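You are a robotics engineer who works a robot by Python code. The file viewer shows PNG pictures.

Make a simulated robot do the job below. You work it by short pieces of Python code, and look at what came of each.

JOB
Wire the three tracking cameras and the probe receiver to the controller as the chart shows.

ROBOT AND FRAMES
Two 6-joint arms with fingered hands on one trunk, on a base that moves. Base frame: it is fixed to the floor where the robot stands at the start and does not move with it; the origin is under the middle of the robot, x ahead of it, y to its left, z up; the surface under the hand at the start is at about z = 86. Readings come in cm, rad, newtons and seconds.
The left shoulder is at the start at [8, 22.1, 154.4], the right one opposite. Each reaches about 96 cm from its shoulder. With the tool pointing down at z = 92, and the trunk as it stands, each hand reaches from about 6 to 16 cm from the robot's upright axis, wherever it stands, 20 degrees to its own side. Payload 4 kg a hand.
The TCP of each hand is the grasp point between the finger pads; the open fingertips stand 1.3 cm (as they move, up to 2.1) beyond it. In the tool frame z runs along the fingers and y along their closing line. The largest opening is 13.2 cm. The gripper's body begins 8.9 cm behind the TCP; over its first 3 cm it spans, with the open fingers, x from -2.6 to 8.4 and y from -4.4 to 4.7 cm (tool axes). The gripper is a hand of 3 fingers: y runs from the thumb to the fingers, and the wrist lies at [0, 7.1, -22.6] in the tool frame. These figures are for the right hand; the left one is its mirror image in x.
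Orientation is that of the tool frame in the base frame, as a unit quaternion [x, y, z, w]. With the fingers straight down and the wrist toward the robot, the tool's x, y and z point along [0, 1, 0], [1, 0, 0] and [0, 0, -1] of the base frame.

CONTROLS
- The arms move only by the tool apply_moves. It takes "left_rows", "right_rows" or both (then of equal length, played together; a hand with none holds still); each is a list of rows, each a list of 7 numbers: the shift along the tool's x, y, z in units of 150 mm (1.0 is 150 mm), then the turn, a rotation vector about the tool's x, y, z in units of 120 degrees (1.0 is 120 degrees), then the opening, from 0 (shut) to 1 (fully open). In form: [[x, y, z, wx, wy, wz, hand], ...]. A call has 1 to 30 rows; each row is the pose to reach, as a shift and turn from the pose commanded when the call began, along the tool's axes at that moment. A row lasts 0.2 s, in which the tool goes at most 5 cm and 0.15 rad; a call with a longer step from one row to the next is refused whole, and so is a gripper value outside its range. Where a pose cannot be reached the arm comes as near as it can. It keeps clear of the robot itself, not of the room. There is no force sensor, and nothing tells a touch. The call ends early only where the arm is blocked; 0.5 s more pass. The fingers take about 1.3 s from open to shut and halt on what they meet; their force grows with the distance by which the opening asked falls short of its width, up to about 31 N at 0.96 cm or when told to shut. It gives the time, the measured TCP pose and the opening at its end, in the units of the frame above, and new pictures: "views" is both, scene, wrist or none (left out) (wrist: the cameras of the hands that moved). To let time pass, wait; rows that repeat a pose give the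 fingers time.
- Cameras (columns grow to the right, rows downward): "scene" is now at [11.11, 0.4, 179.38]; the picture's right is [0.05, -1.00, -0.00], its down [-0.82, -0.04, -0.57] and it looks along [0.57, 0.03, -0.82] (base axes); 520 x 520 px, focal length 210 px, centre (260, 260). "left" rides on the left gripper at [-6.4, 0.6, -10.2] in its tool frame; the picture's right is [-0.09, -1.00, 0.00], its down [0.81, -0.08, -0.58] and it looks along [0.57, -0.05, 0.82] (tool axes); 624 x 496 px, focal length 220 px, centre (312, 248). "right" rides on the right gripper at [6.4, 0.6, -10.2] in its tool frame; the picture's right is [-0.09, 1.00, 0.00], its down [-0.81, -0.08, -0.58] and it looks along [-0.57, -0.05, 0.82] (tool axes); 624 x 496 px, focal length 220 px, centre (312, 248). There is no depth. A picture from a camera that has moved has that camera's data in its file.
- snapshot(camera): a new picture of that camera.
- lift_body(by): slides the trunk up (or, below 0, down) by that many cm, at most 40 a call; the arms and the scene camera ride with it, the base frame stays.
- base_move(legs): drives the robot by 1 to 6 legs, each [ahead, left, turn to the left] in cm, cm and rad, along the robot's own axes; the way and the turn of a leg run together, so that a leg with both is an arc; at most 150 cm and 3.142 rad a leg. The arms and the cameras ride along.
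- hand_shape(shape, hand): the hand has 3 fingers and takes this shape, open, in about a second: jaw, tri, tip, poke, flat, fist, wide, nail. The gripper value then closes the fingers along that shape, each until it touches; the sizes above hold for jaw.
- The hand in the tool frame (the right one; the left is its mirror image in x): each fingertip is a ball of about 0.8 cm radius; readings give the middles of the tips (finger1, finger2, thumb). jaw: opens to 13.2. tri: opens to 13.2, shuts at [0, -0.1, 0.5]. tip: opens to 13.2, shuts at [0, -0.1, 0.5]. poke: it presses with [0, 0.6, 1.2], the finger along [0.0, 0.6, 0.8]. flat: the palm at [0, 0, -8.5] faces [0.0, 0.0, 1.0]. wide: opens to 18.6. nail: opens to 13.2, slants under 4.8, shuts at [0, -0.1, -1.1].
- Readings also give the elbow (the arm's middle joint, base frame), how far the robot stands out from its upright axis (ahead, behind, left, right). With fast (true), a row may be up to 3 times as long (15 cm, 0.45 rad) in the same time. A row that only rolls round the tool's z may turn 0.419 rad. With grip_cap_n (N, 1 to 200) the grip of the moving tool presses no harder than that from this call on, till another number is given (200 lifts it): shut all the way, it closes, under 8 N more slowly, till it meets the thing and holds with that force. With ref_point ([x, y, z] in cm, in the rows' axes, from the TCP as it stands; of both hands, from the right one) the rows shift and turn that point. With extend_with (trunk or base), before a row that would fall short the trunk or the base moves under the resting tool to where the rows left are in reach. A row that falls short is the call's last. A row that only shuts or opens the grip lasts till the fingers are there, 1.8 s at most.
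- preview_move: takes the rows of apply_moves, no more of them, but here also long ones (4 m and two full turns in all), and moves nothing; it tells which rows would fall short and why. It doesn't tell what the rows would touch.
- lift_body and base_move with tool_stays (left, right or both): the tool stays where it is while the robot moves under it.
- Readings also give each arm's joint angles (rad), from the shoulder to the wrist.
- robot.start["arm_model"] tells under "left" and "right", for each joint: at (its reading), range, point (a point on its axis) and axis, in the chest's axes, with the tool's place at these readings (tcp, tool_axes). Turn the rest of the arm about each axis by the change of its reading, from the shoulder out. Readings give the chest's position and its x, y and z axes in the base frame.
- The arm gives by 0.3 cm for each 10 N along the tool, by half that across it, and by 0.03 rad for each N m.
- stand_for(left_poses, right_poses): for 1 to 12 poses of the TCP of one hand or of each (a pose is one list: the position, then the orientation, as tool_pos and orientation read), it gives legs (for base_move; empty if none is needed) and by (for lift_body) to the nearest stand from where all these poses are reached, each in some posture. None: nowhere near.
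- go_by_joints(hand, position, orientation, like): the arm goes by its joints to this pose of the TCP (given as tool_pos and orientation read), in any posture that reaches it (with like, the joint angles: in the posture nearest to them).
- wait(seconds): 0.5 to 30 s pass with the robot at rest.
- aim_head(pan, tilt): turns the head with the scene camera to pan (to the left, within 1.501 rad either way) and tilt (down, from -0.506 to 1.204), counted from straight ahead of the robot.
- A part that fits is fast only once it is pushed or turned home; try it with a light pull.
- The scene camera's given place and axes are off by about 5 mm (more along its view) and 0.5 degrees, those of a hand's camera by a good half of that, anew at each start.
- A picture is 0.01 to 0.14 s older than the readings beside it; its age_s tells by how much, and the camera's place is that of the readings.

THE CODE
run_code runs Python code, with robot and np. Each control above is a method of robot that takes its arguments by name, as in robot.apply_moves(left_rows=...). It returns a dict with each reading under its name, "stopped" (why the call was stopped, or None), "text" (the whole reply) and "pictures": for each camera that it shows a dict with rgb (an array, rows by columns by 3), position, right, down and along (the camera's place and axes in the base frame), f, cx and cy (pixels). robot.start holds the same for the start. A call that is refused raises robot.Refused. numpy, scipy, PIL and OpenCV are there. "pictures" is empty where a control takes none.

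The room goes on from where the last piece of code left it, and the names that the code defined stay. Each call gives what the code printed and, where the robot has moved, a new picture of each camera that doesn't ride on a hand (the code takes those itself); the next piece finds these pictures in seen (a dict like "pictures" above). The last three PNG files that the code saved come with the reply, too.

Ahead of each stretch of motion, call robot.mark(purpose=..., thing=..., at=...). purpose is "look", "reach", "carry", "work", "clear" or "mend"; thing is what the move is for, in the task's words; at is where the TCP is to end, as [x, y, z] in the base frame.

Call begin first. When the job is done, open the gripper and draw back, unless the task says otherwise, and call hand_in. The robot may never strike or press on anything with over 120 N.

Request:
begin()

```text
The code runs in /workdir/runs/start0.
time_s: 0.0
left_tool_pos: [72.97, 22.12, 101.48]
left_orientation: [0.685, 0.685, 0.175, 0.174]
left_opening: 13.16
left_shape: jaw
left_fingertips: [[-1.23, 7.4, 0.43], [1.15, 7.42, 0.53], [0.04, -7.57, 0.4]]
left_joint angles: [0.0, 0.639, 0.0, 0.991, 0.0, -1.826, 0.0]
left_elbow: [33.48, 21.91, 126.72]
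right_tool_pos: [64.83, -21.19, 98.62]
right_orientation: [0.707, 0.707, -0.001, -0.001]
right_opening: 13.17
right_shape: jaw
right_fingertips: [[1.19, 7.46, 0.48], [-1.13, 7.45, 0.55], [-0.01, -7.49, 0.43]]
right_joint angles: [-0.014, 0.873, 0.0, 0.456, 0.01, -2.025, 0.016]
right_elbow: [39.24, -21.78, 133.09]
trunk travel left (down, up): [-79.7, 4.3]
robot x, y, heading: [-0.13, 0.0, 0.0]
stands out: [80.7, 29.0, 29.3, 29.3]
chest position: [0.6, -0.04, 154.53]
chest axes: [[1.0, 0.0, -0.0038], [0.0, 1.0, 0.0], [0.0038, 0.0, 1.0]]
head pan, tilt: [0.054, 0.958]
at 0 s; pictures: scene
```

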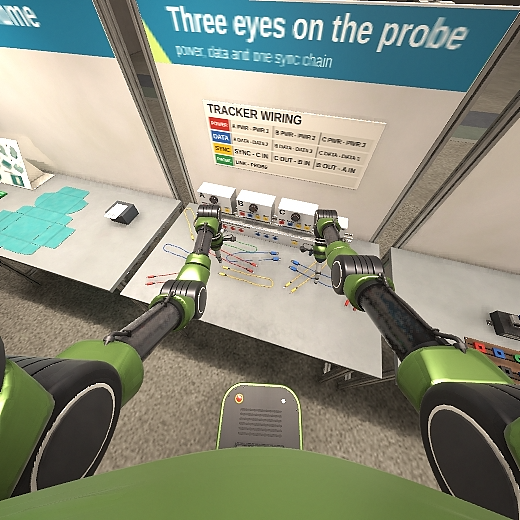

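```python
from PIL import Image
import json
print(robot.start.keys())
print(robot.start['arm_model'])
P={}
for c in ['scene','left','right']:
    r=robot.snapshot(camera=c)
    p=r['pictures'][c]
    P[c]=p
    print(c,{k:v for k,v in p.items() if k!='rgb'})
    im=Image.fromarray(p['rgb'])
    im.resize((im.width*2,im.height*2),Image.LANCZOS).save(f'{c}.png')
print(r['text'])
```

```text
dict_keys(['stopped', 'text', 'time_s', 'left_tool_pos', 'left_orientation', 'left_opening', 'left_shape', 'left_fingertips', 'left_joint angles', 'left_elbow', 'right_tool_pos', 'right_orientation', 'right_opening', 'right_shape', 'right_fingertips', 'right_joint angles', 'right_elbow', 'trunk travel left (down, up)', 'robot x, y, heading', 'stands out', 'chest position', 'chest axes', 'head pan, tilt', 'pictures', 'arm_model'])
{'left': {'at': [0.0, 0.63897, 0.0, 0.99082, 0.0, -1.82509, 0.00017], 'range': [[-1.8675, 1.8675], [-1.15192, 2.16421], [0.0, 0.0], [0.03491, 2.56563], [-2.86234, 2.86234], [-2.00713, 2.00713], [-3.00197, 3.00197]], 'point': [[7.37, 22.08, 10.4], [7.41, 22.08, 0.04], [14.15, 22.08, -8.96], [32.92, 22.08, -27.7], [44.08, 22.08, -30.8], [67.3, 22.08, -29.34], [65.96, 22.08, -36.21]], 'axis': [[-0.0038, 0.0, 1.0], [0.0, -1.0, 0.0], [0.0, 0.0, 0.0], [0.0, -1.0, 0.0], [-0.998, 0.0, -0.0627], [0.0, -1.0, -0.0001], [0.1904, -0.0001, 0.9817]], 'slides': [False, False, False, False, False, False, False], 'tcp': [72.06, 22.08, -52.5], 'tool_axes': [[-0.0002, 1.0, 0.0001], [0.8744, 0.0001, 0.4852], [0.4852, 0.0002, -0.8744]]}, 'right': {'at': [-0.01379, 0.87301, 0.0, 0.45605, 0.00995, -2.02476, 0.01501], 'range': [[-1.8675, 1.8675], [-1.15192, 2.16421], [0.0, 0.0], [0.03491, 2.56563], [-2.86234, 2.86234], [-2.00713, 2.00713], [-3.00197, 3.00197]], 'point': [[7.37, -22.09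, 10.4], [7.41, -22.09, 0.04], [16.06, -21.97, -7.15], [38.66, -21.65, -21.03], [48.4, -21.52, -27.29], [71.0, -21.21, -32.78], [66.53, -21.21, -38.17]], 'axis': [[0.0038, 0.0, -1.0], [0.0139, -0.9999, 0.0], [0.0, 0.0, 0.0], [0.0139, -0.9999, 0.0], [0.9717, 0.0135, -0.2357], [0.0115, -0.9999, -0.0096], [-0.6381, 0.0, -0.77]], 'slides': [False, False, False, False, False, False, False], 'tcp': [64.07, -21.2, -55.38], 'tool_axes': [[0.0, 1.0, 0.0001], [1.0, 0.0, 0.0061], [0.0061, 0.0001, -1.0]]}}
scene {'position': array([ 11.11,   0.4 , 179.38]), 'right': array([ 5.340e-02, -9.986e-01, -2.000e-04]), 'down': array([-0.8187, -0.0436, -0.5725]), 'along': array([ 0.5717,  0.0307, -0.8199]), 'f': 209.9, 'cx': 260.0, 'cy': 260.0, 'age_s': 0.036}
left {'position': array([ 68.46,  15.75, 110.37]), 'right': array([-0.8752, -0.0936, -0.4745]), 'down': array([-0.3414,  0.8145,  0.4692]), 'along': array([ 0.3426,  0.5726, -0.7447]), 'f': 220.1, 'cx': 312.0, 'cy': 248.0, 'age_s': 0.029}
right {'position': array([ 65.48, -14.87, 108.46]), 'right': array([ 0.9957, -0.0925, -0.002 ]), 'down': array([-0.0745, -0.8151,  0.5746]), 'along': array([-0.0547, -0.572 , -0.8184]), 'f': 220.1, 'cx': 312.0, 'cy': 248.0, 'age_s': 0.017}
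taken
at 0 s; pictures: scene.png, left.png, right.png
```

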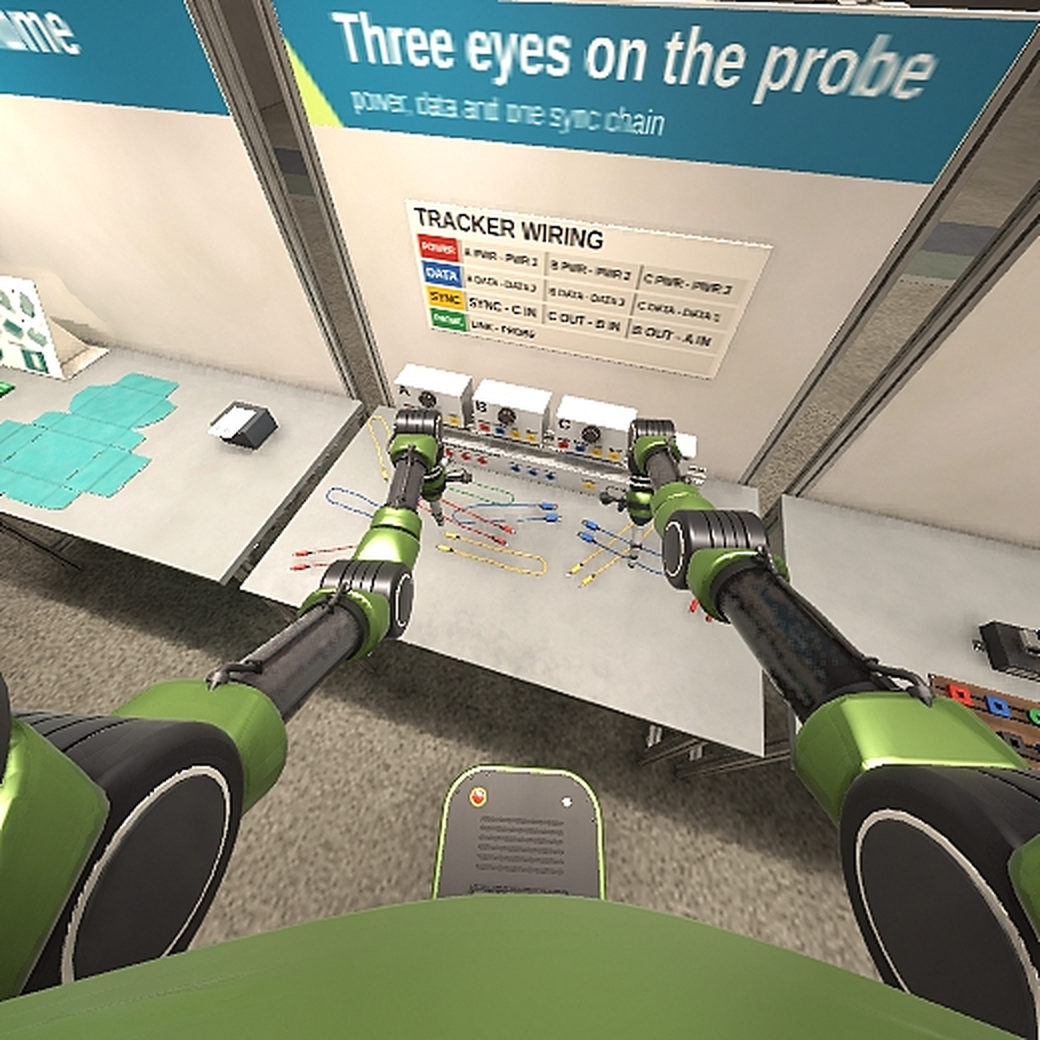

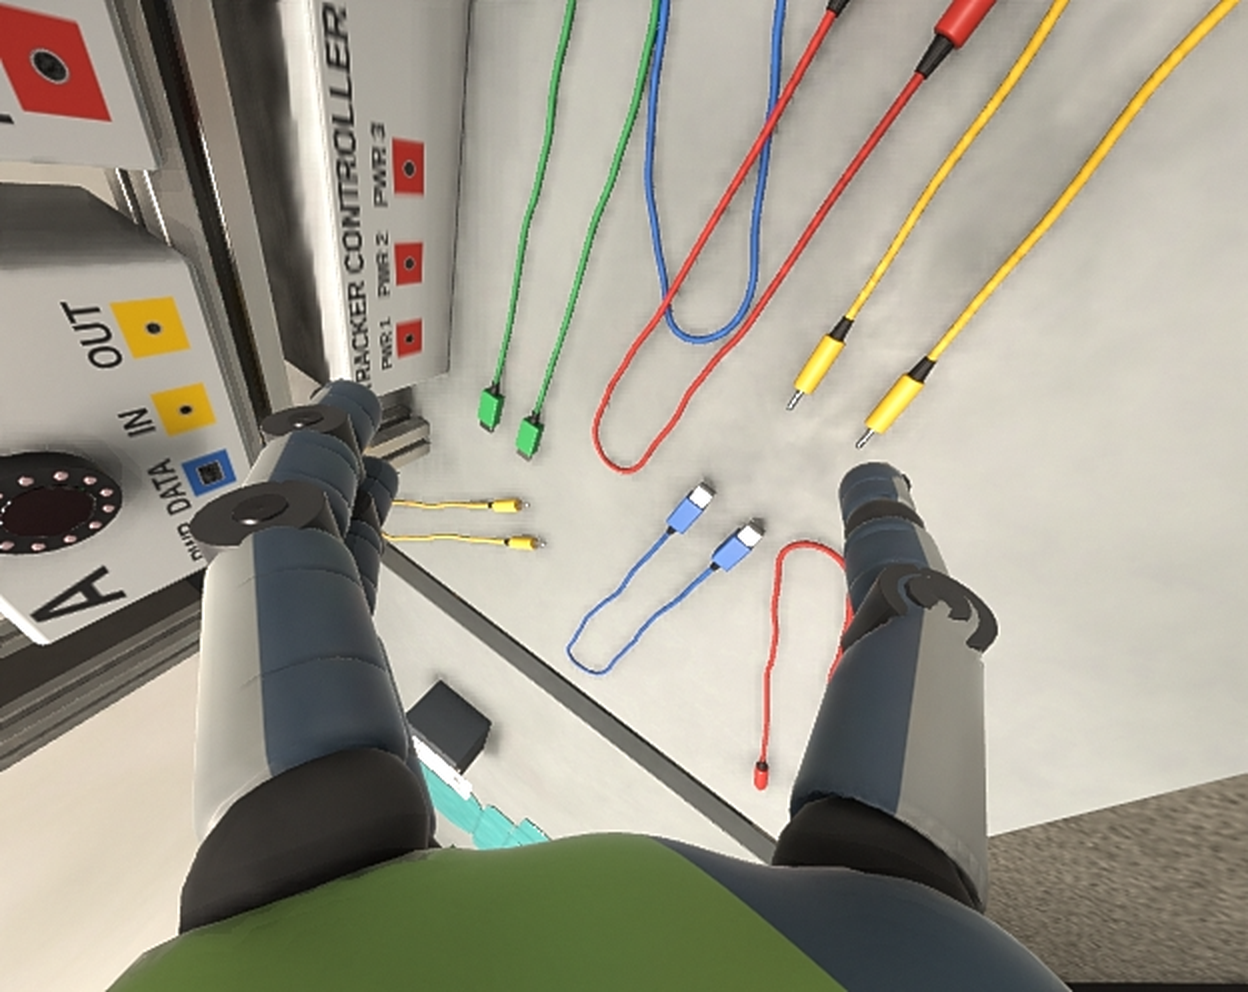

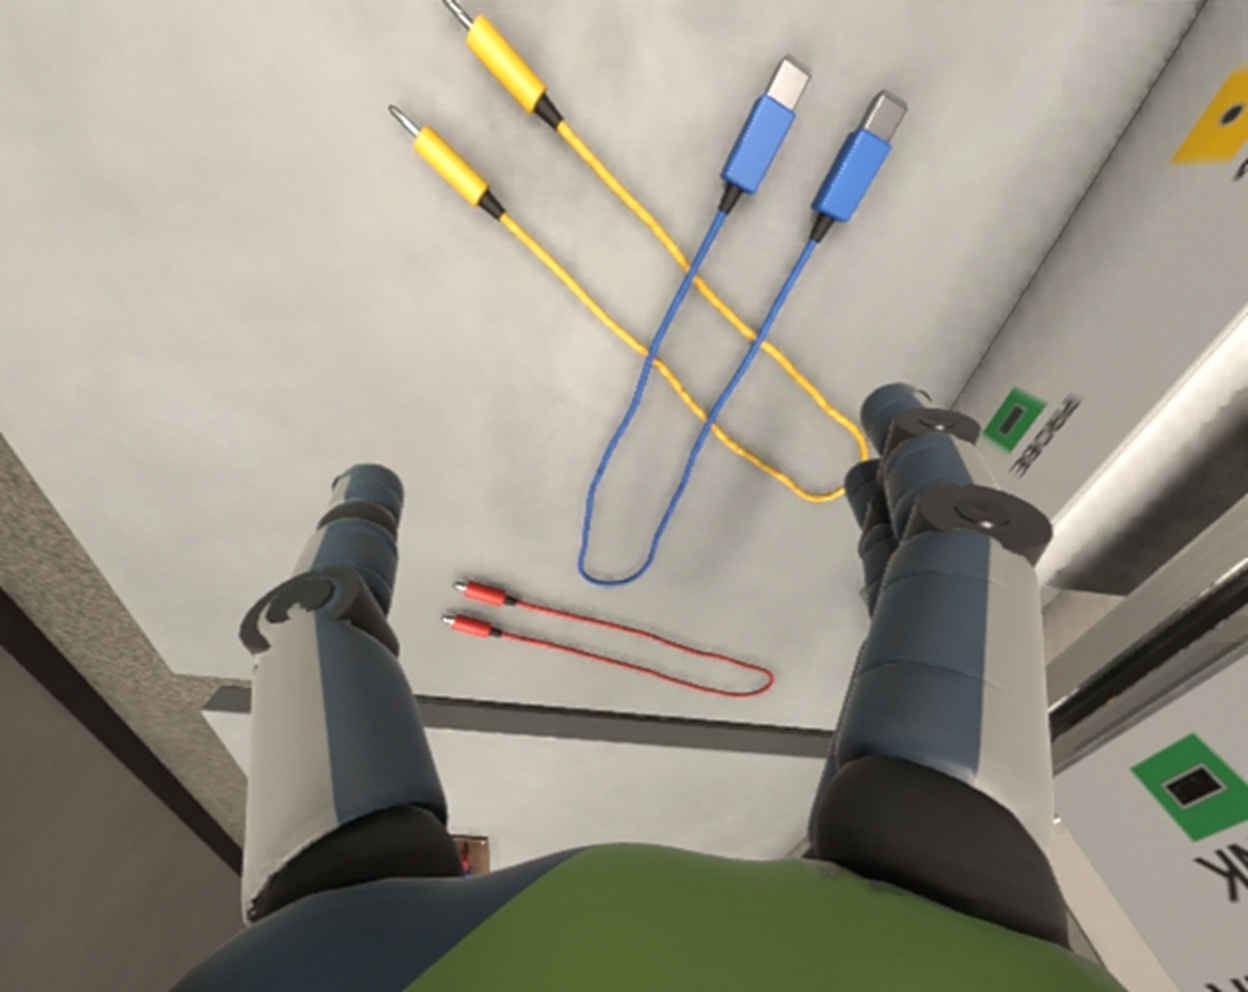

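```python
import cv2
def crop(p,x0,y0,x1,y1,s,name,interp=Image.BICUBIC):
    rgb=p['rgb'] if isinstance(p,dict) else p
    im=Image.fromarray(rgb).crop((x0,y0,x1,y1))
    im=im.resize((int(im.width*s),int(im.height*s)),interp); im.save(name); return im
crop(P['scene'],195,92,395,195,6,'a.png',Image.LANCZOS)
crop(P['scene'],130,170,390,330,5,'b.png',Image.LANCZOS)
```

```text
at 0 s; pictures: a.png, b.png
```

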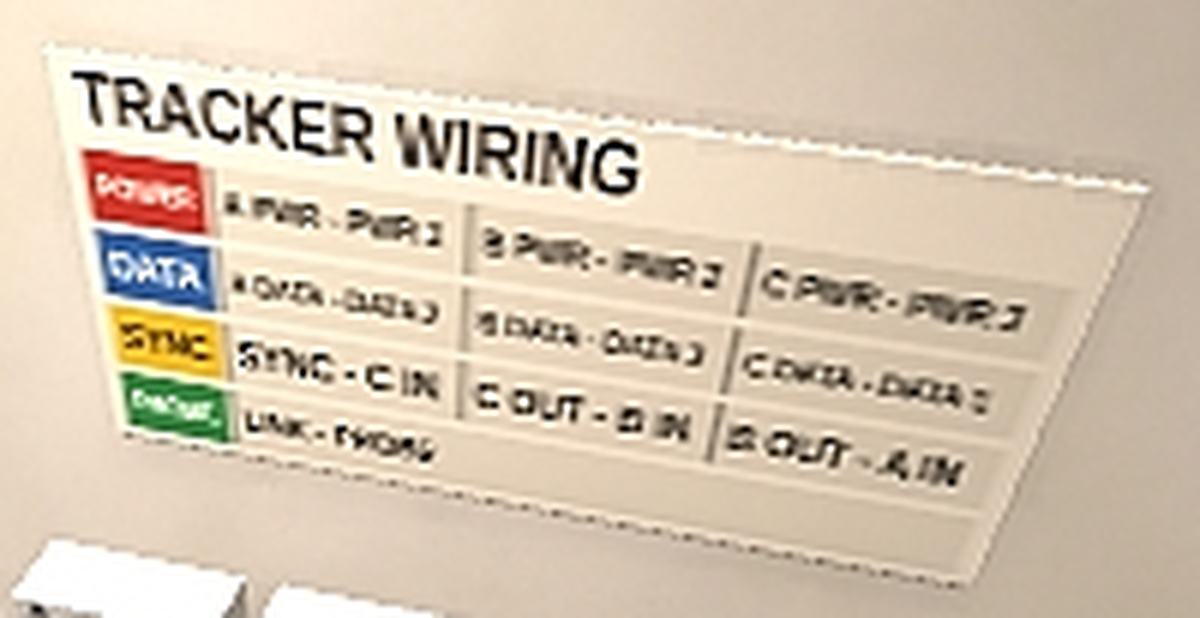

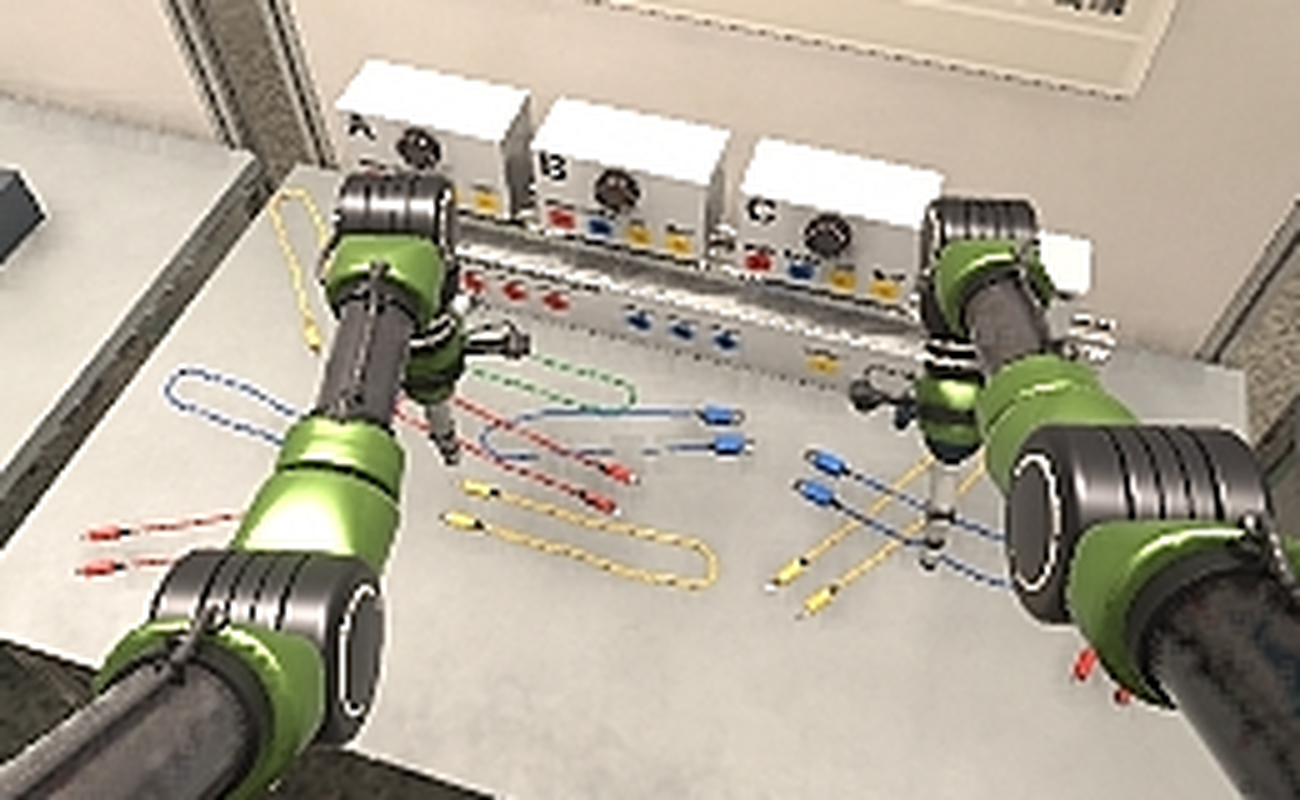

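```python
from scipy.spatial.transform import Rotation as Rot
from scipy.optimize import least_squares
from PIL import ImageDraw
np.set_printoptions(precision=3,suppress=True,linewidth=150)
def camR(p):
    M=np.array([p['right'],p['down'],p['along']],float).T
    U,_,Vt=np.linalg.svd(M); return U@Vt
def proj(p,X):
    X=np.asarray(X,float); c=(X-p['position'])@camR(p)
    return np.stack([p['cx']+p['f']*c[...,0]/c[...,2],p['cy']+p['f']*c[...,1]/c[...,2]],-1)
def ray(p,u,v):
    d=camR(p)@np.array([(u-p['cx'])/p['f'],(v-p['cy'])/p['f'],1.]); return d/np.linalg.norm(d)
def onz(p,u,v,z):
    d=ray(p,u,v); o=np.array(p['position']); return o+d*(z-o[2])/d[2]
def onplane(p,u,v,p0,n):
    d=ray(p,u,v); o=np.array(p['position']); return o+d*((np.array(p0)-o)@n)/(d@n)
def tri(obs):
    A=np.zeros((3,3));b=np.zeros(3)
    for p,u,v in obs:
        d=ray(p,u,v);M=np.eye(3)-np.outer(d,d);A+=M;b+=M@p['position']
    X=np.linalg.solve(A,b)
    return X,[proj(p,X)-np.array([u,v]) for p,u,v in obs]
def warp(p,O,ex,ey,w,h,s):
    # plane picture: pixel (i,j) centre = O + ex*(i+.5)/s + ey*(j+.5)/s
    I,J=np.meshgrid((np.arange(int(w*s))+.5)/s,(np.arange(int(h*s))+.5)/s)
    X=np.array(O)+I[...,None]*np.array(ex)+J[...,None]*np.array(ey)
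    uv=proj(p,X).astype(np.float32)-0.5
    dep=(X-p['position'])@np.array(p['along'])
    uv[dep<0.1]=-10
    return cv2.remap(np.ascontiguousarray(p['rgb']),uv[...,0],uv[...,1],cv2.INTER_CUBIC)
def top(p,x0=35,x1=110,y0=-60,y1=70,s=10,z=86.5,grid=10):
    im=Image.fromarray(warp(p,[x1,y1,z],[0,-1,0],[-1,0,0],y1-y0,x1-x0,s))
    d=ImageDraw.Draw(im)
    for x in np.arange(np.ceil(x0/grid)*grid,x1,grid):
        for y in np.arange(np.ceil(y0/grid)*grid,y1,grid):
            u,v=(y1-y)*s,(x1-x)*s
            d.line([u-3,v,u+3,v],fill=(255,0,255));d.line([u,v-3,u,v+3],fill=(255,0,255))
            d.text((u+2,v+2),f'{x:g},{y:g}',fill=(120,0,120))
    return im
for c in P: top(P[c]).save(f't_{c}.png')
```

```text
at 0 s; pictures: t_scene.png, t_left.png, t_right.png
```

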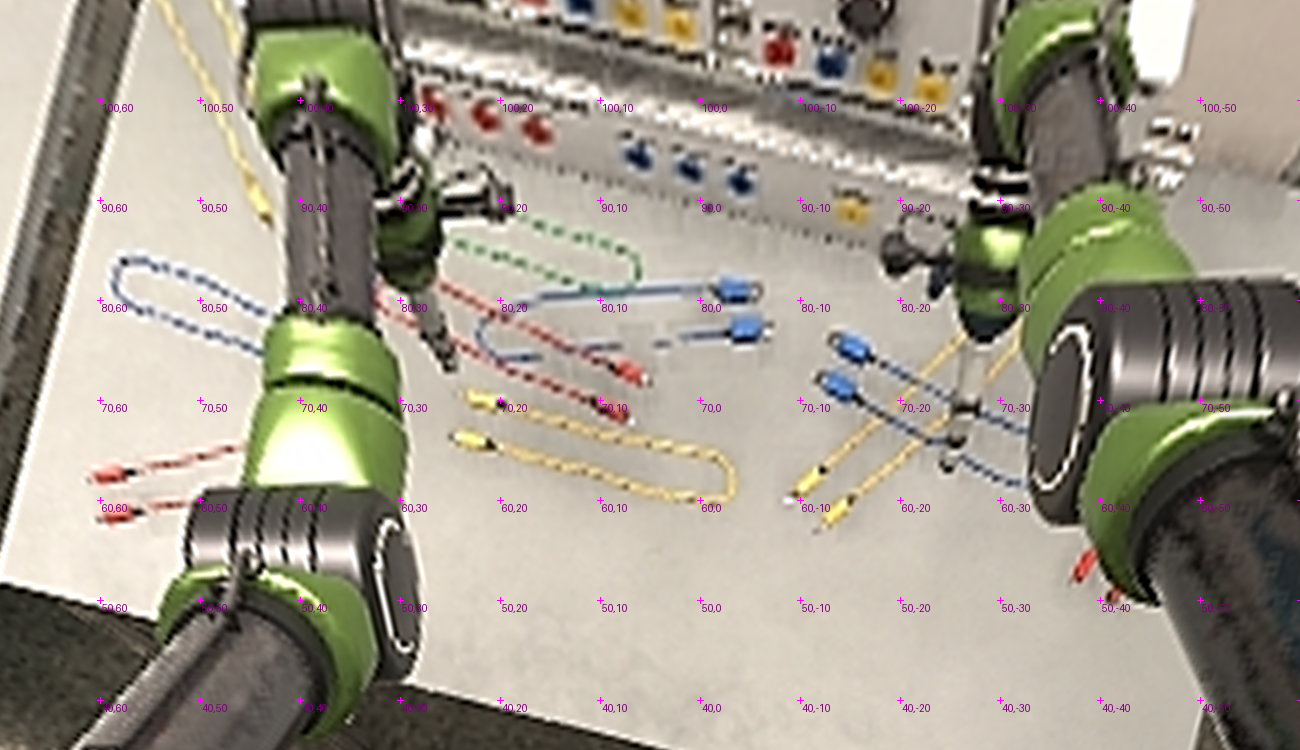

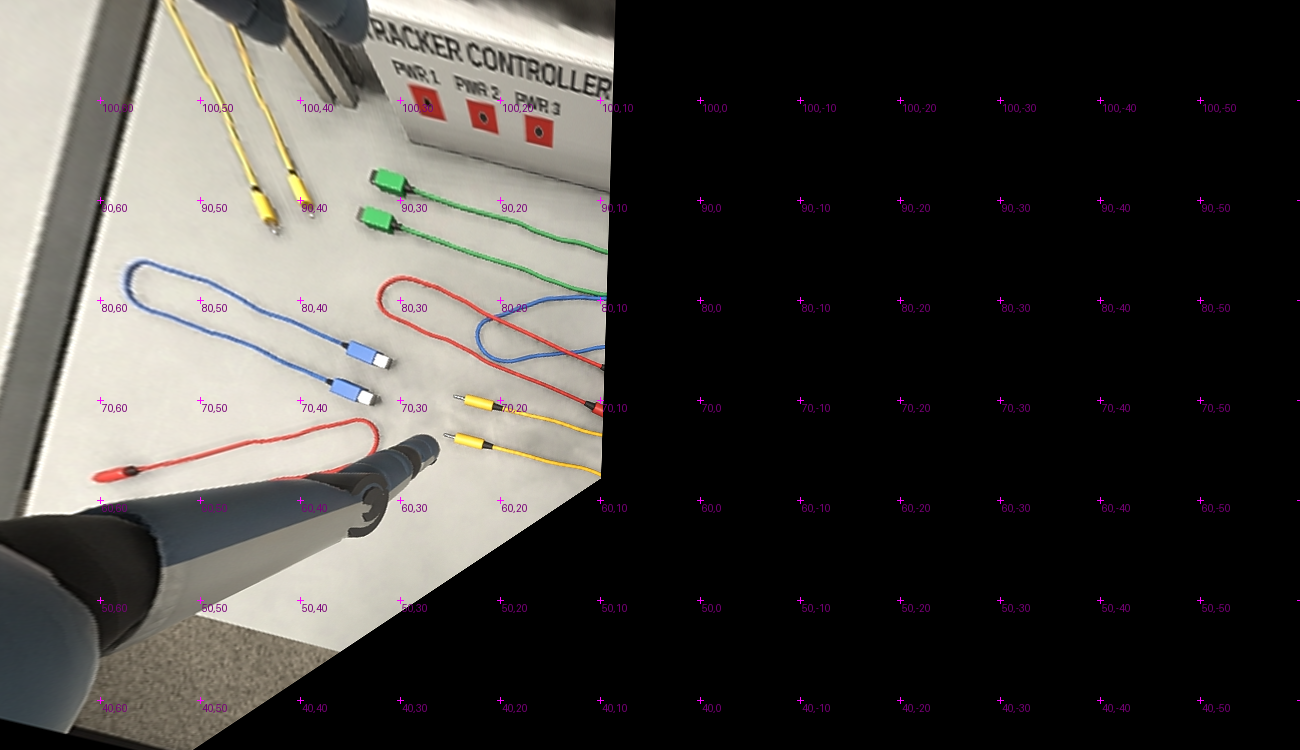

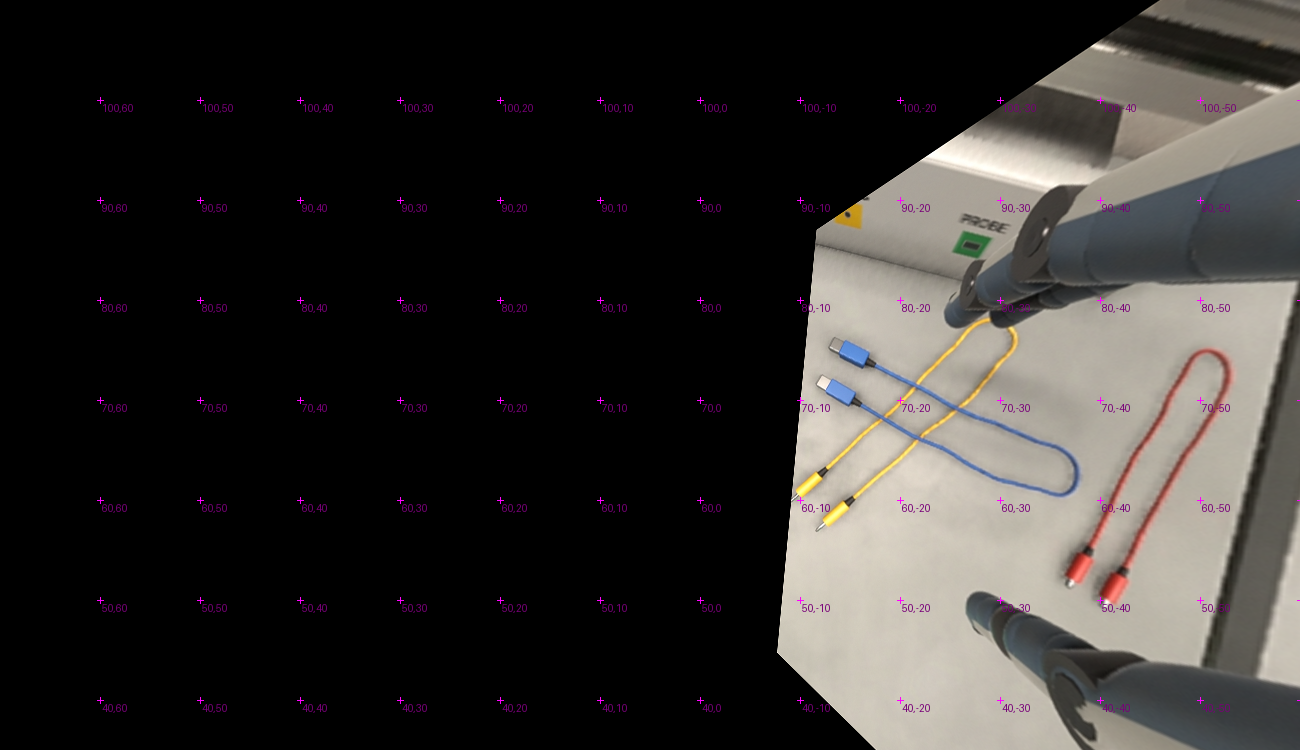

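```python
S,L,R_=P['scene'],P['left'],P['right']
def sc(u,v): return (130+u/5,170+v/5)
for name,obs in {'A OUT':[(S,*sc(486,201)),(L,153/2,328/2)],'PWR2':[(S,*sc(515,291)),(L,408/2,263/2)],'PWR3':[(S,*sc(556,300)),(L,408/2,168/2)],
  'B PWR':[(S,*sc(562,218)),(L,51/2,66/2)],'SYNC':[(S,*sc(822,364)),(R_,1232/2,115/2)],'Yplug':[(S,*sc(478,488)),(L,817/2,365/2)],'Bplug':[(S,*sc(829,463)),(R_,852/2,176/2)]}.items():
    X,e=tri(obs); print(name,X,np.round(e,1).tolist(),'n',X[0]*.970-X[1]*.243,'u',X[0]*.243+X[1]*.970)
AM=robot.start['arm_model']
def fk_chest(side,q,full=False):
    m=AM[side]; Rm=np.eye(3); t=np.zeros(3); pts=[]
    for i in range(7):
        p=np.array(m['point'][i]); pts.append(Rm@p+t)
        a=np.array(m['axis'][i])
        if np.linalg.norm(a)<.5: continue
        Ri=Rot.from_rotvec(a/np.linalg.norm(a)*(q[i]-m['at'][i])).as_matrix()
        t=Rm@(p-Ri@p)+t; Rm=Rm@Ri
    T=np.array(m['tool_axes']).T
    if full: return Rm@np.array(m['tcp'])+t,Rm@T,pts
    return Rm@np.array(m['tcp'])+t,Rm@T
for s in ['left','right']:
    p,Rm=fk_chest(s,robot.start[s+'_joint angles'])
    C=np.array(robot.start['chest axes']).T
    print(C@p+robot.start['chest position'],robot.start[s+'_tool_pos'],Rot.from_matrix(C@Rm).as_quat())
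    m=AM[s];T=np.array(m['tool_axes']).T
    print('wrist',T.T@(np.array(m['point'][5])-m['tcp']),'p6',T.T@(np.array(m['point'][6])-m['tcp']),'ax6',T.T@np.array(m['axis'][6]))
crop(L,60,170,260,400,5,'a.png');crop(R_,330,10,480,130,8,'b.png');crop(L,220,150,460,300,5,'c.png')
```

```text
A OUT [ 96.739  22.845 102.032] [[-0.3, 0.0], [-1.1, -1.9]] n 88.2857883322281 u 45.66771527427596
PWR2 [98.496 21.545 86.39 ] [[-0.2, -0.0], [-0.1, -0.9]] n 90.30614505714644 u 44.83308604756941
PWR3 [97.013 16.181 86.535] [[0.2, 0.2], [-0.7, 0.9]] n 90.17076519248627 u 39.26940036962411
B PWR [ 94.736  14.278 101.894] [[-0.0, -0.0], [-0.0, -0.2]] n 88.4240600163343 u 36.87001142014057
SYNC [ 88.365 -14.916  86.901] [[-0.3, 0.3], [2.1, 2.1]] n 89.33833886018571 u 7.00425503891028
Yplug [69.739 21.755 87.029] [[-0.3, -0.1], [0.8, -1.8]] n 62.360678370782935 u 38.04875143591378
Bplug [ 74.07  -15.2    88.015] [[0.2, 0.1], [1.4, -2.1]] n 75.5414205617948 u 3.254709980097177
[ 72.445  22.038 101.761] [72.97, 22.12, 101.48] [0.685 0.685 0.176 0.176]
wrist [  0.003   7.075 -22.561] p6 [  0.003   2.57  -17.204] ax6 [-0.     0.643 -0.766]
[ 64.452 -21.236  98.906] [64.83, -21.19, 98.62] [0.707 0.707 0.001 0.001]
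wrist [ -0.008   7.068 -22.558] p6 [ -0.008   2.565 -17.195] ax6 [-0.    -0.643  0.766]
at 0 s; pictures: a.png, b.png, c.png
```

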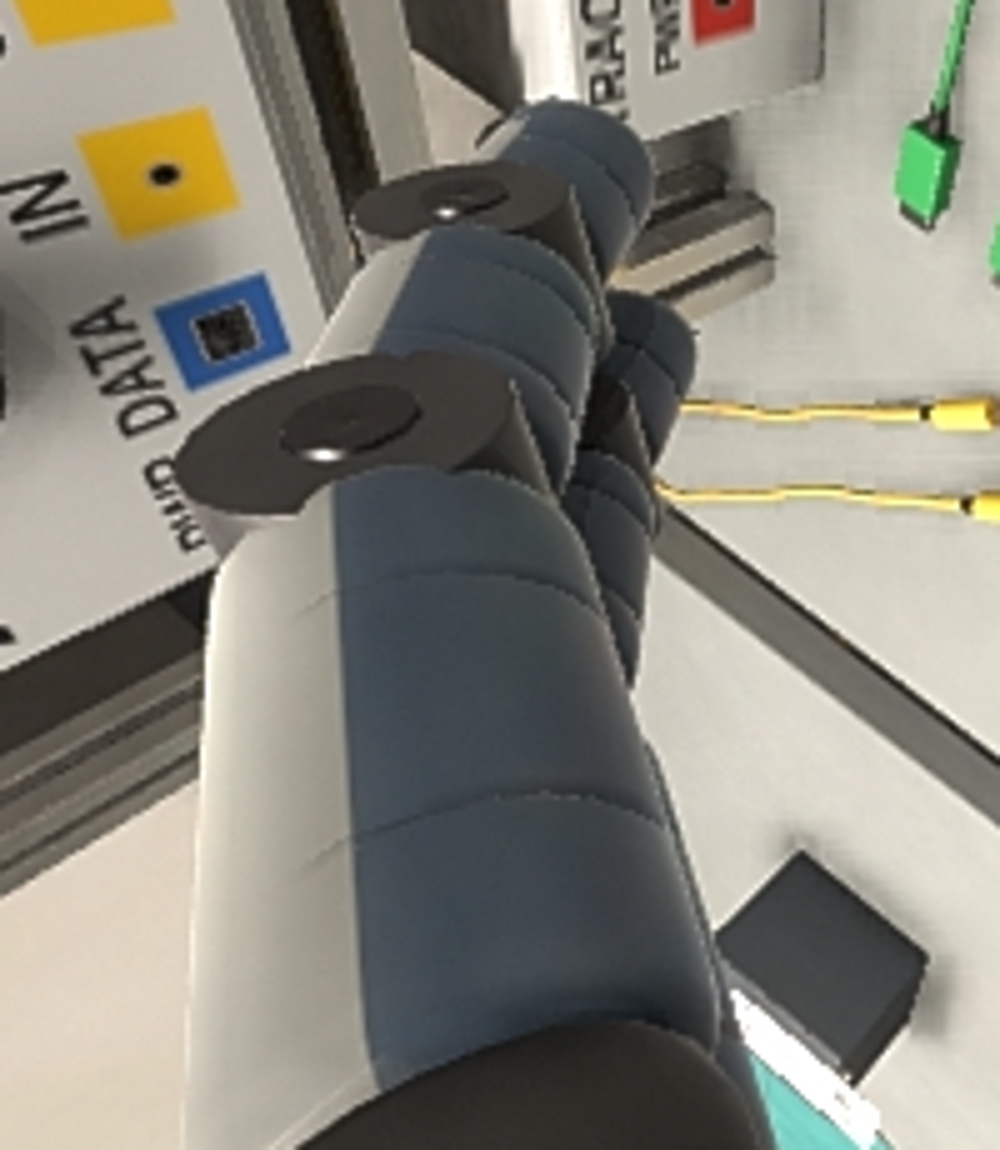

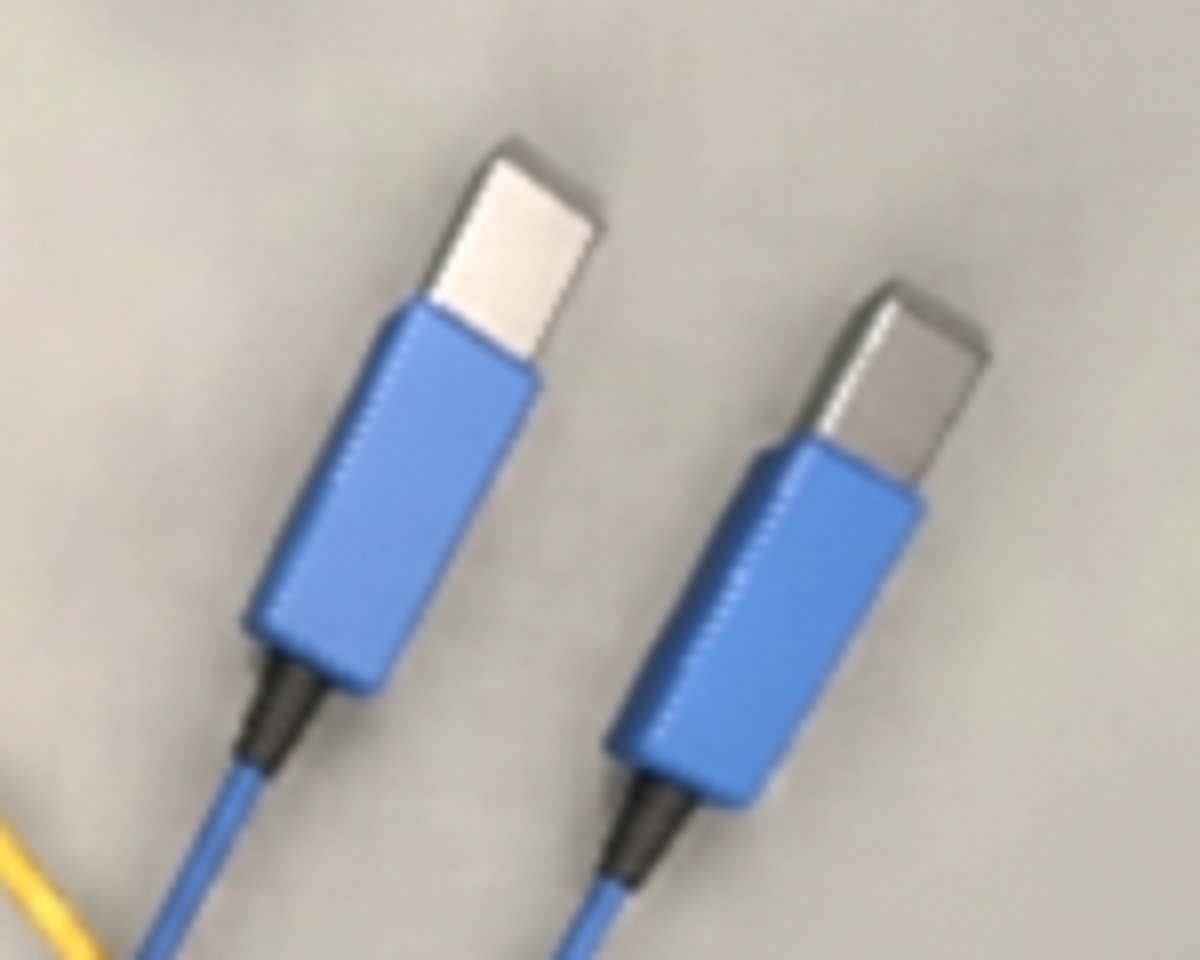

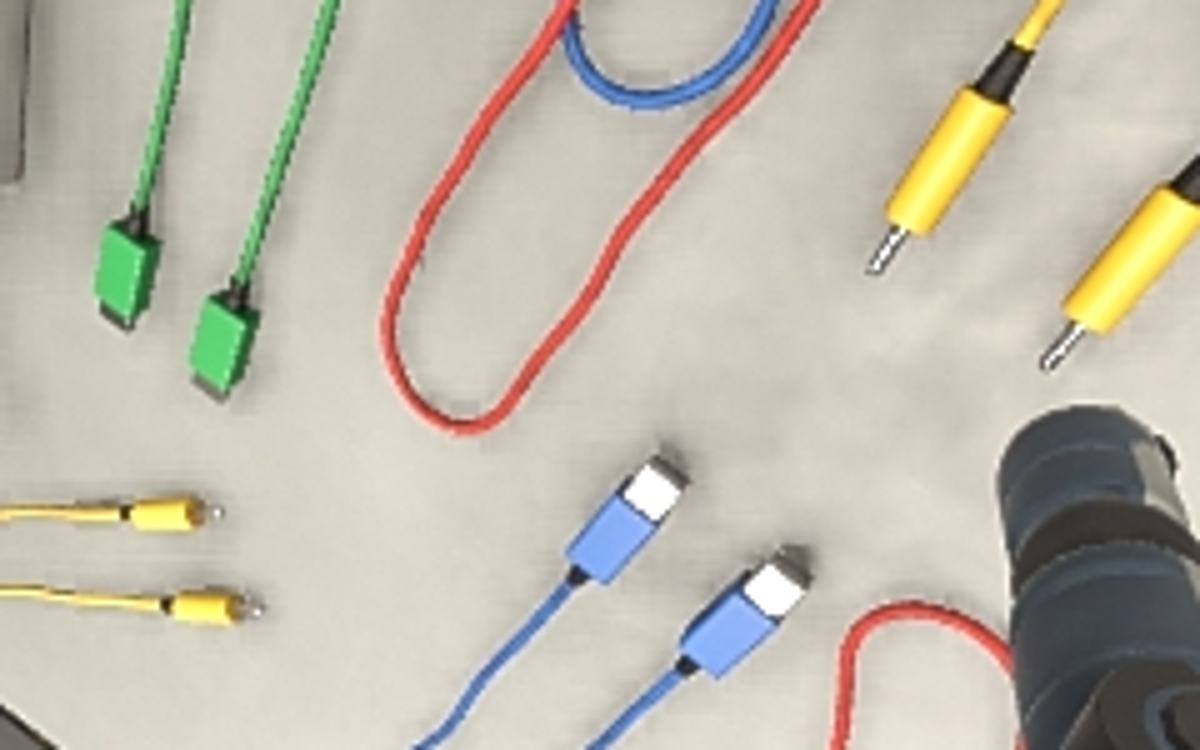

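```python
robot.mark(purpose='reach',thing='plugs of the cords',at=[64.8,-21.2,98.6])
r=robot.hand_shape(shape='nail',hand='right')
print(r['text'])
p=robot.snapshot(camera='right')['pictures']['right']
crop(p,0,0,624,496,2,'a.png')
```

```text
time_s: 0.9
left_tool_pos: [72.97, 22.12, 101.46]
left_orientation: [0.685, 0.685, 0.175, 0.175]
left_opening: 13.16
left_shape: jaw
left_fingertips: [[-1.23, 7.4, 0.43], [1.15, 7.42, 0.53], [0.04, -7.57, 0.4]]
left_joint angles: [0.0, 0.641, 0.0, 0.988, 0.0, -1.826, 0.0]
left_elbow: [33.48, 21.91, 126.72]
right_tool_pos: [64.86, -21.2, 98.62]
right_orientation: [0.707, 0.707, -0.001, -0.002]
right_opening: 13.17
right_shape: nail
right_fingertips: [[1.19, 7.46, 0.48], [-1.13, 7.45, 0.55], [-0.01, -7.49, 0.43]]
right_joint angles: [-0.014, 0.88, 0.0, 0.442, 0.01, -2.019, 0.014]
right_elbow: [38.97, -21.64, 133.44]
trunk travel left (down, up): [-79.7, 4.3]
robot x, y, heading: [-0.13, 0.0, 0.0]
stands out: [80.7, 29.0, 29.3, 29.3]
chest position: [0.6, -0.04, 154.53]
chest axes: [[1.0, 0.0, -0.0038], [0.0, 1.0, 0.0], [0.0038, 0.0, 1.0]]
head pan, tilt: [0.054, 0.958]
at 1 s; pictures: scene, a.png
```

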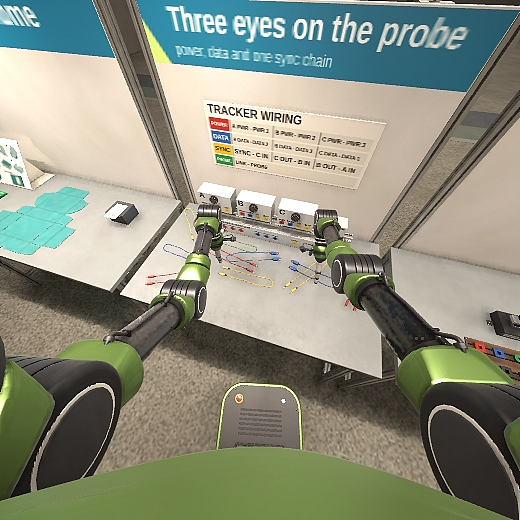

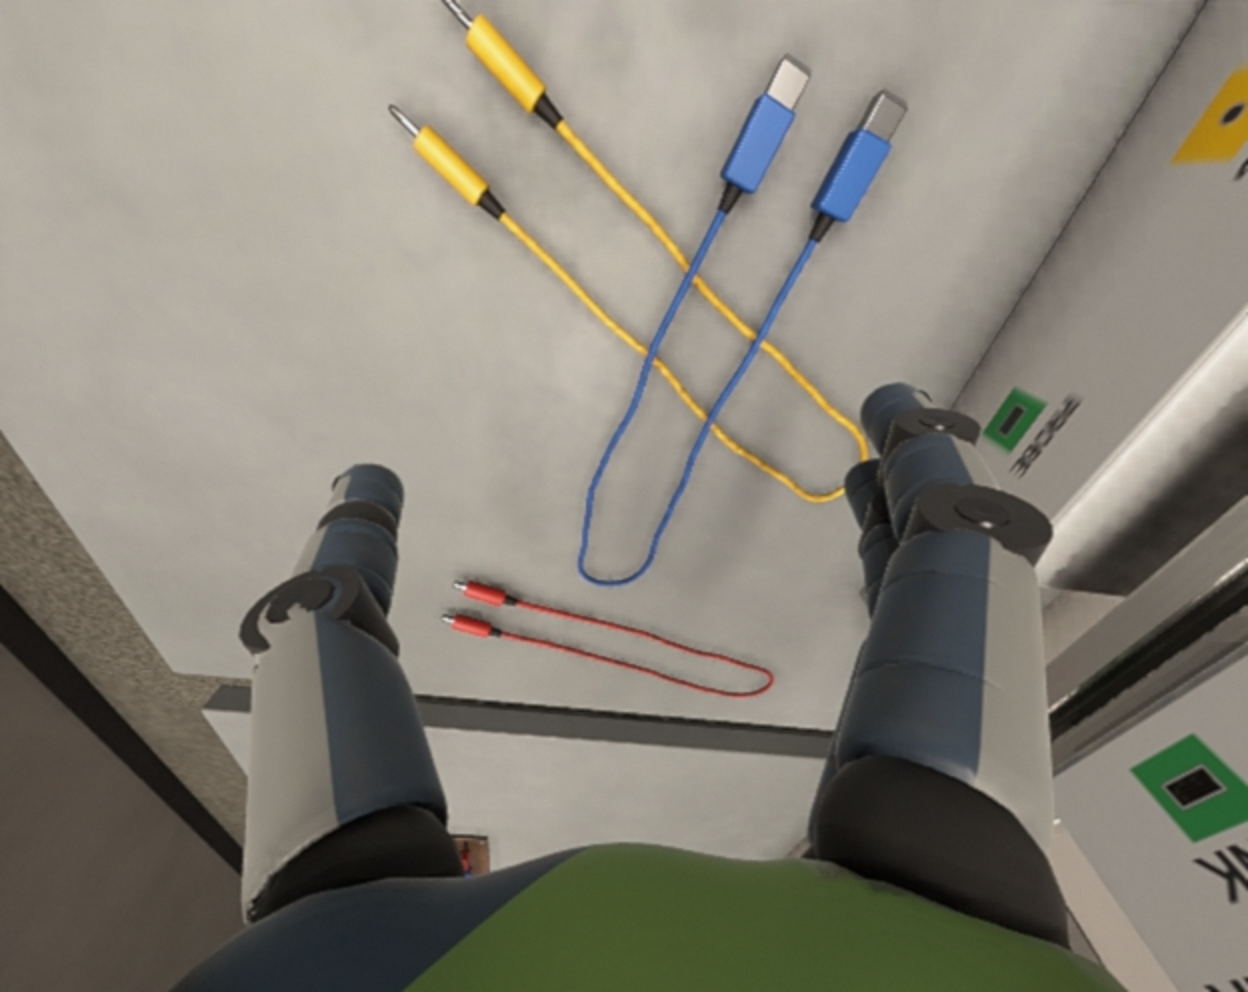

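```python
lib = r'''
import numpy as np
from scipy.spatial.transform import Rotation as Rot, Slerp
EZ=np.array([0,0,1.])
def Rz(a): return Rot.from_rotvec([0,0,a]).as_matrix()
def rv(a,t): return Rot.from_rotvec(np.array(a)/np.linalg.norm(a)*t).as_matrix()
def wrap(a): return (a+np.pi)%(2*np.pi)-np.pi
class Arm:
    def __init__(s,m,side):
        s.m=m; s.side=side
        s.at=np.array(m['at']); s.rng=np.array(m['range']); s.pt=np.array(m['point']); s.ax=np.array(m['axis'])
        s.T=np.array(m['tool_axes']).T; U,_,V=np.linalg.svd(s.T); s.T=U@V
        s.tcp=np.array(m['tcp']); s.w=s.T.T@(s.pt[5]-s.tcp)
        # zero-pose description
        q=np.zeros(7); p,R,pts,axs=s.fk(q,True); s.R0=R; s.p0=pts; s.a0=axs
        a=pts[3]-pts[1]; b=pts[5]-pts[3]
        s.l1=np.hypot(a[0],a[2]); s.l2=np.hypot(b[0],b[2]); s.g1=np.arctan2(a[2],a[0]); s.g2=np.arctan2(b[2],b[0])
    def fk(s,q,full=False):
        Rm=np.eye(3);t=np.zeros(3);pts=[];axs=[]
        for i in range(7):
            p=s.pt[i];pts.append(Rm@p+t);a=s.ax[i];axs.append(Rm@a)
            if np.linalg.norm(a)<.5: continue
            Ri=rv(a,q[i]-s.at[i]); t=Rm@(p-Ri@p)+t; Rm=Rm@Ri
        if full: return Rm@s.tcp+t,Rm@s.T,np.array(pts),np.array(axs)
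        return Rm@s.tcp+t,Rm@s.T
    def ik(s,p,R):
        """chest frame; gives the two wrist postures (limits not applied), or [] out of reach"""
        W=p+R@s.w; d=W-s.p0[1]
        yaw=np.arctan2(d[1],d[0]); q0=yaw*np.sign(s.a0[0][2])
        r=np.hypot(d[0],d[1]); h=d[2]; D=np.hypot(r,h)
        c=(D*D-s.l1**2-s.l2**2)/(2*s.l1*s.l2)
        if abs(c)>1: return []
        e=np.arccos(c)
        a1=np.arctan2(h,r)-np.arctan2(s.l2*np.sin(e),s.l1+s.l2*np.cos(e))
        q1=a1-s.g1; q3=e+s.g1-s.g2
        Ra=rv(s.a0[0],q0)@rv(s.a0[1],q1)@rv(s.a0[3],q3)
        M=Ra.T@R@s.R0.T
        A,B,C=[s.a0[i]/np.linalg.norm(s.a0[i]) for i in (4,5,6)]
        sg=np.sign(A@C); B=B-A*(A@B);B/=np.linalg.norm(B)
        F=np.array([A,B,np.cross(A,B)]).T
        e1,e2,e3=Rot.from_matrix(F.T@M@F).as_euler('XYX')
        out=[]
        for (a,b,c_) in ((e1,e2,e3),(wrap(e1+np.pi),-e2,wrap(e3+np.pi))):
            out.append(np.array([q0,q1,0,q3,a,b,sg*c_]))
        return out
    def margin(s,q):
        i=[0,1,3,4,5,6]
        return np.minimum(q[i]-s.rng[i,0],s.rng[i,1]-q[i])
def grip_R(side,psi,tilt,camback=True,roll=0.):
    d=np.array([np.cos(psi),np.sin(psi),0]); z=np.sin(tilt)*d-np.cos(tilt)*EZ; f=np.cos(tilt)*d+np.sin(tilt)*EZ
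    cam=-f if camback else f
    x=cam if side=='right' else -cam
    return rv(d,roll)@np.array([x,np.cross(z,x),z]).T
'''
open('lib.py','w').write(lib); exec(lib)
import warnings; warnings.filterwarnings('ignore')
ARM={s:Arm(AM[s],s) for s in AM}
for s in ARM:
    a=ARM[s]; print(a.l1,a.l2,a.g1,a.g2,'\n',a.a0,'\n',a.p0)
    for q in [a.at,np.array([.3,.5,0,1.,1.,-1.,2.])]:
        p,Rm=a.fk(q); print(q,a.ik(p,Rm))
```

```text
37.6864392056347 34.41909353832549 -1.4662216420968872 -1.6774560197246529 
 [[-0.004  0.     1.   ]
 [ 0.    -1.     0.   ]
 [ 0.     0.     0.   ]
 [ 0.    -1.     0.   ]
 [-0.004  0.     1.   ]
 [-0.    -1.     0.   ]
 [-0.004  0.     1.   ]] 
 [[  7.37   22.08   10.4  ]
 [  7.41   22.08    0.04 ]
 [  7.453  22.08  -11.204]
 [ 11.344  22.08  -37.441]
 [  7.591  22.08  -48.398]
 [  7.68   22.08  -71.664]
 [  7.698  22.079 -78.663]]
[ 0.     0.639  0.     0.991  0.    -1.825  0.   ] [array([ 0.   ,  0.639,  0.   ,  0.991,  3.142,  1.825, -3.141]), array([ 0.   ,  0.639,  0.   ,  0.991, -0.   , -1.825,  0.   ])]
[ 0.3  0.5  0.   1.   1.  -1.   2. ] [array([ 0.299,  0.5  ,  0.   ,  1.   , -2.142,  0.999, -1.141]), array([ 0.299,  0.5  ,  0.   ,  1.   ,  1.   , -0.999,  2.   ])]
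37.69218667457312 34.41120935493626 -1.4661910917363832 -1.6775266355938099 
 [[ 0.004  0.    -1.   ]
 [ 0.    -1.    -0.   ]
 [ 0.     0.     0.   ]
 [ 0.    -1.    -0.   ]
 [ 0.004  0.    -1.   ]
 [ 0.    -1.     0.   ]
 [ 0.004 -0.    -1.   ]] 
 [[  7.37  -22.09   10.4  ]
 [  7.41  -22.09    0.04 ]
 [  7.459 -22.09  -11.209]
 [ 11.346 -22.082 -37.446]
 [  7.599 -22.087 -48.402]
 [  7.68  -22.09  -71.662]
 [  7.704 -22.091 -78.664]]
[-0.014  0.873  0.     0.456  0.01  -2.025  0.015] [array([-0.014,  0.873,  0.   ,  0.456, -3.132,  2.025, -3.126]), array([-0.014,  0.873,  0.   ,  0.456,  0.01 , -2.025,  0.015])]
[ 0.3  0.5  0.   1.   1.  -1.   2. ] [array([ 0.299,  0.5  ,  0.   ,  1.   , -2.142,  0.999, -1.141]), array([ 0.299,  0.5  ,  0.   ,  1.   ,  1.   , -0.999,  2.001])]
at 1 s; pictures: none, as the robot has not moved
```

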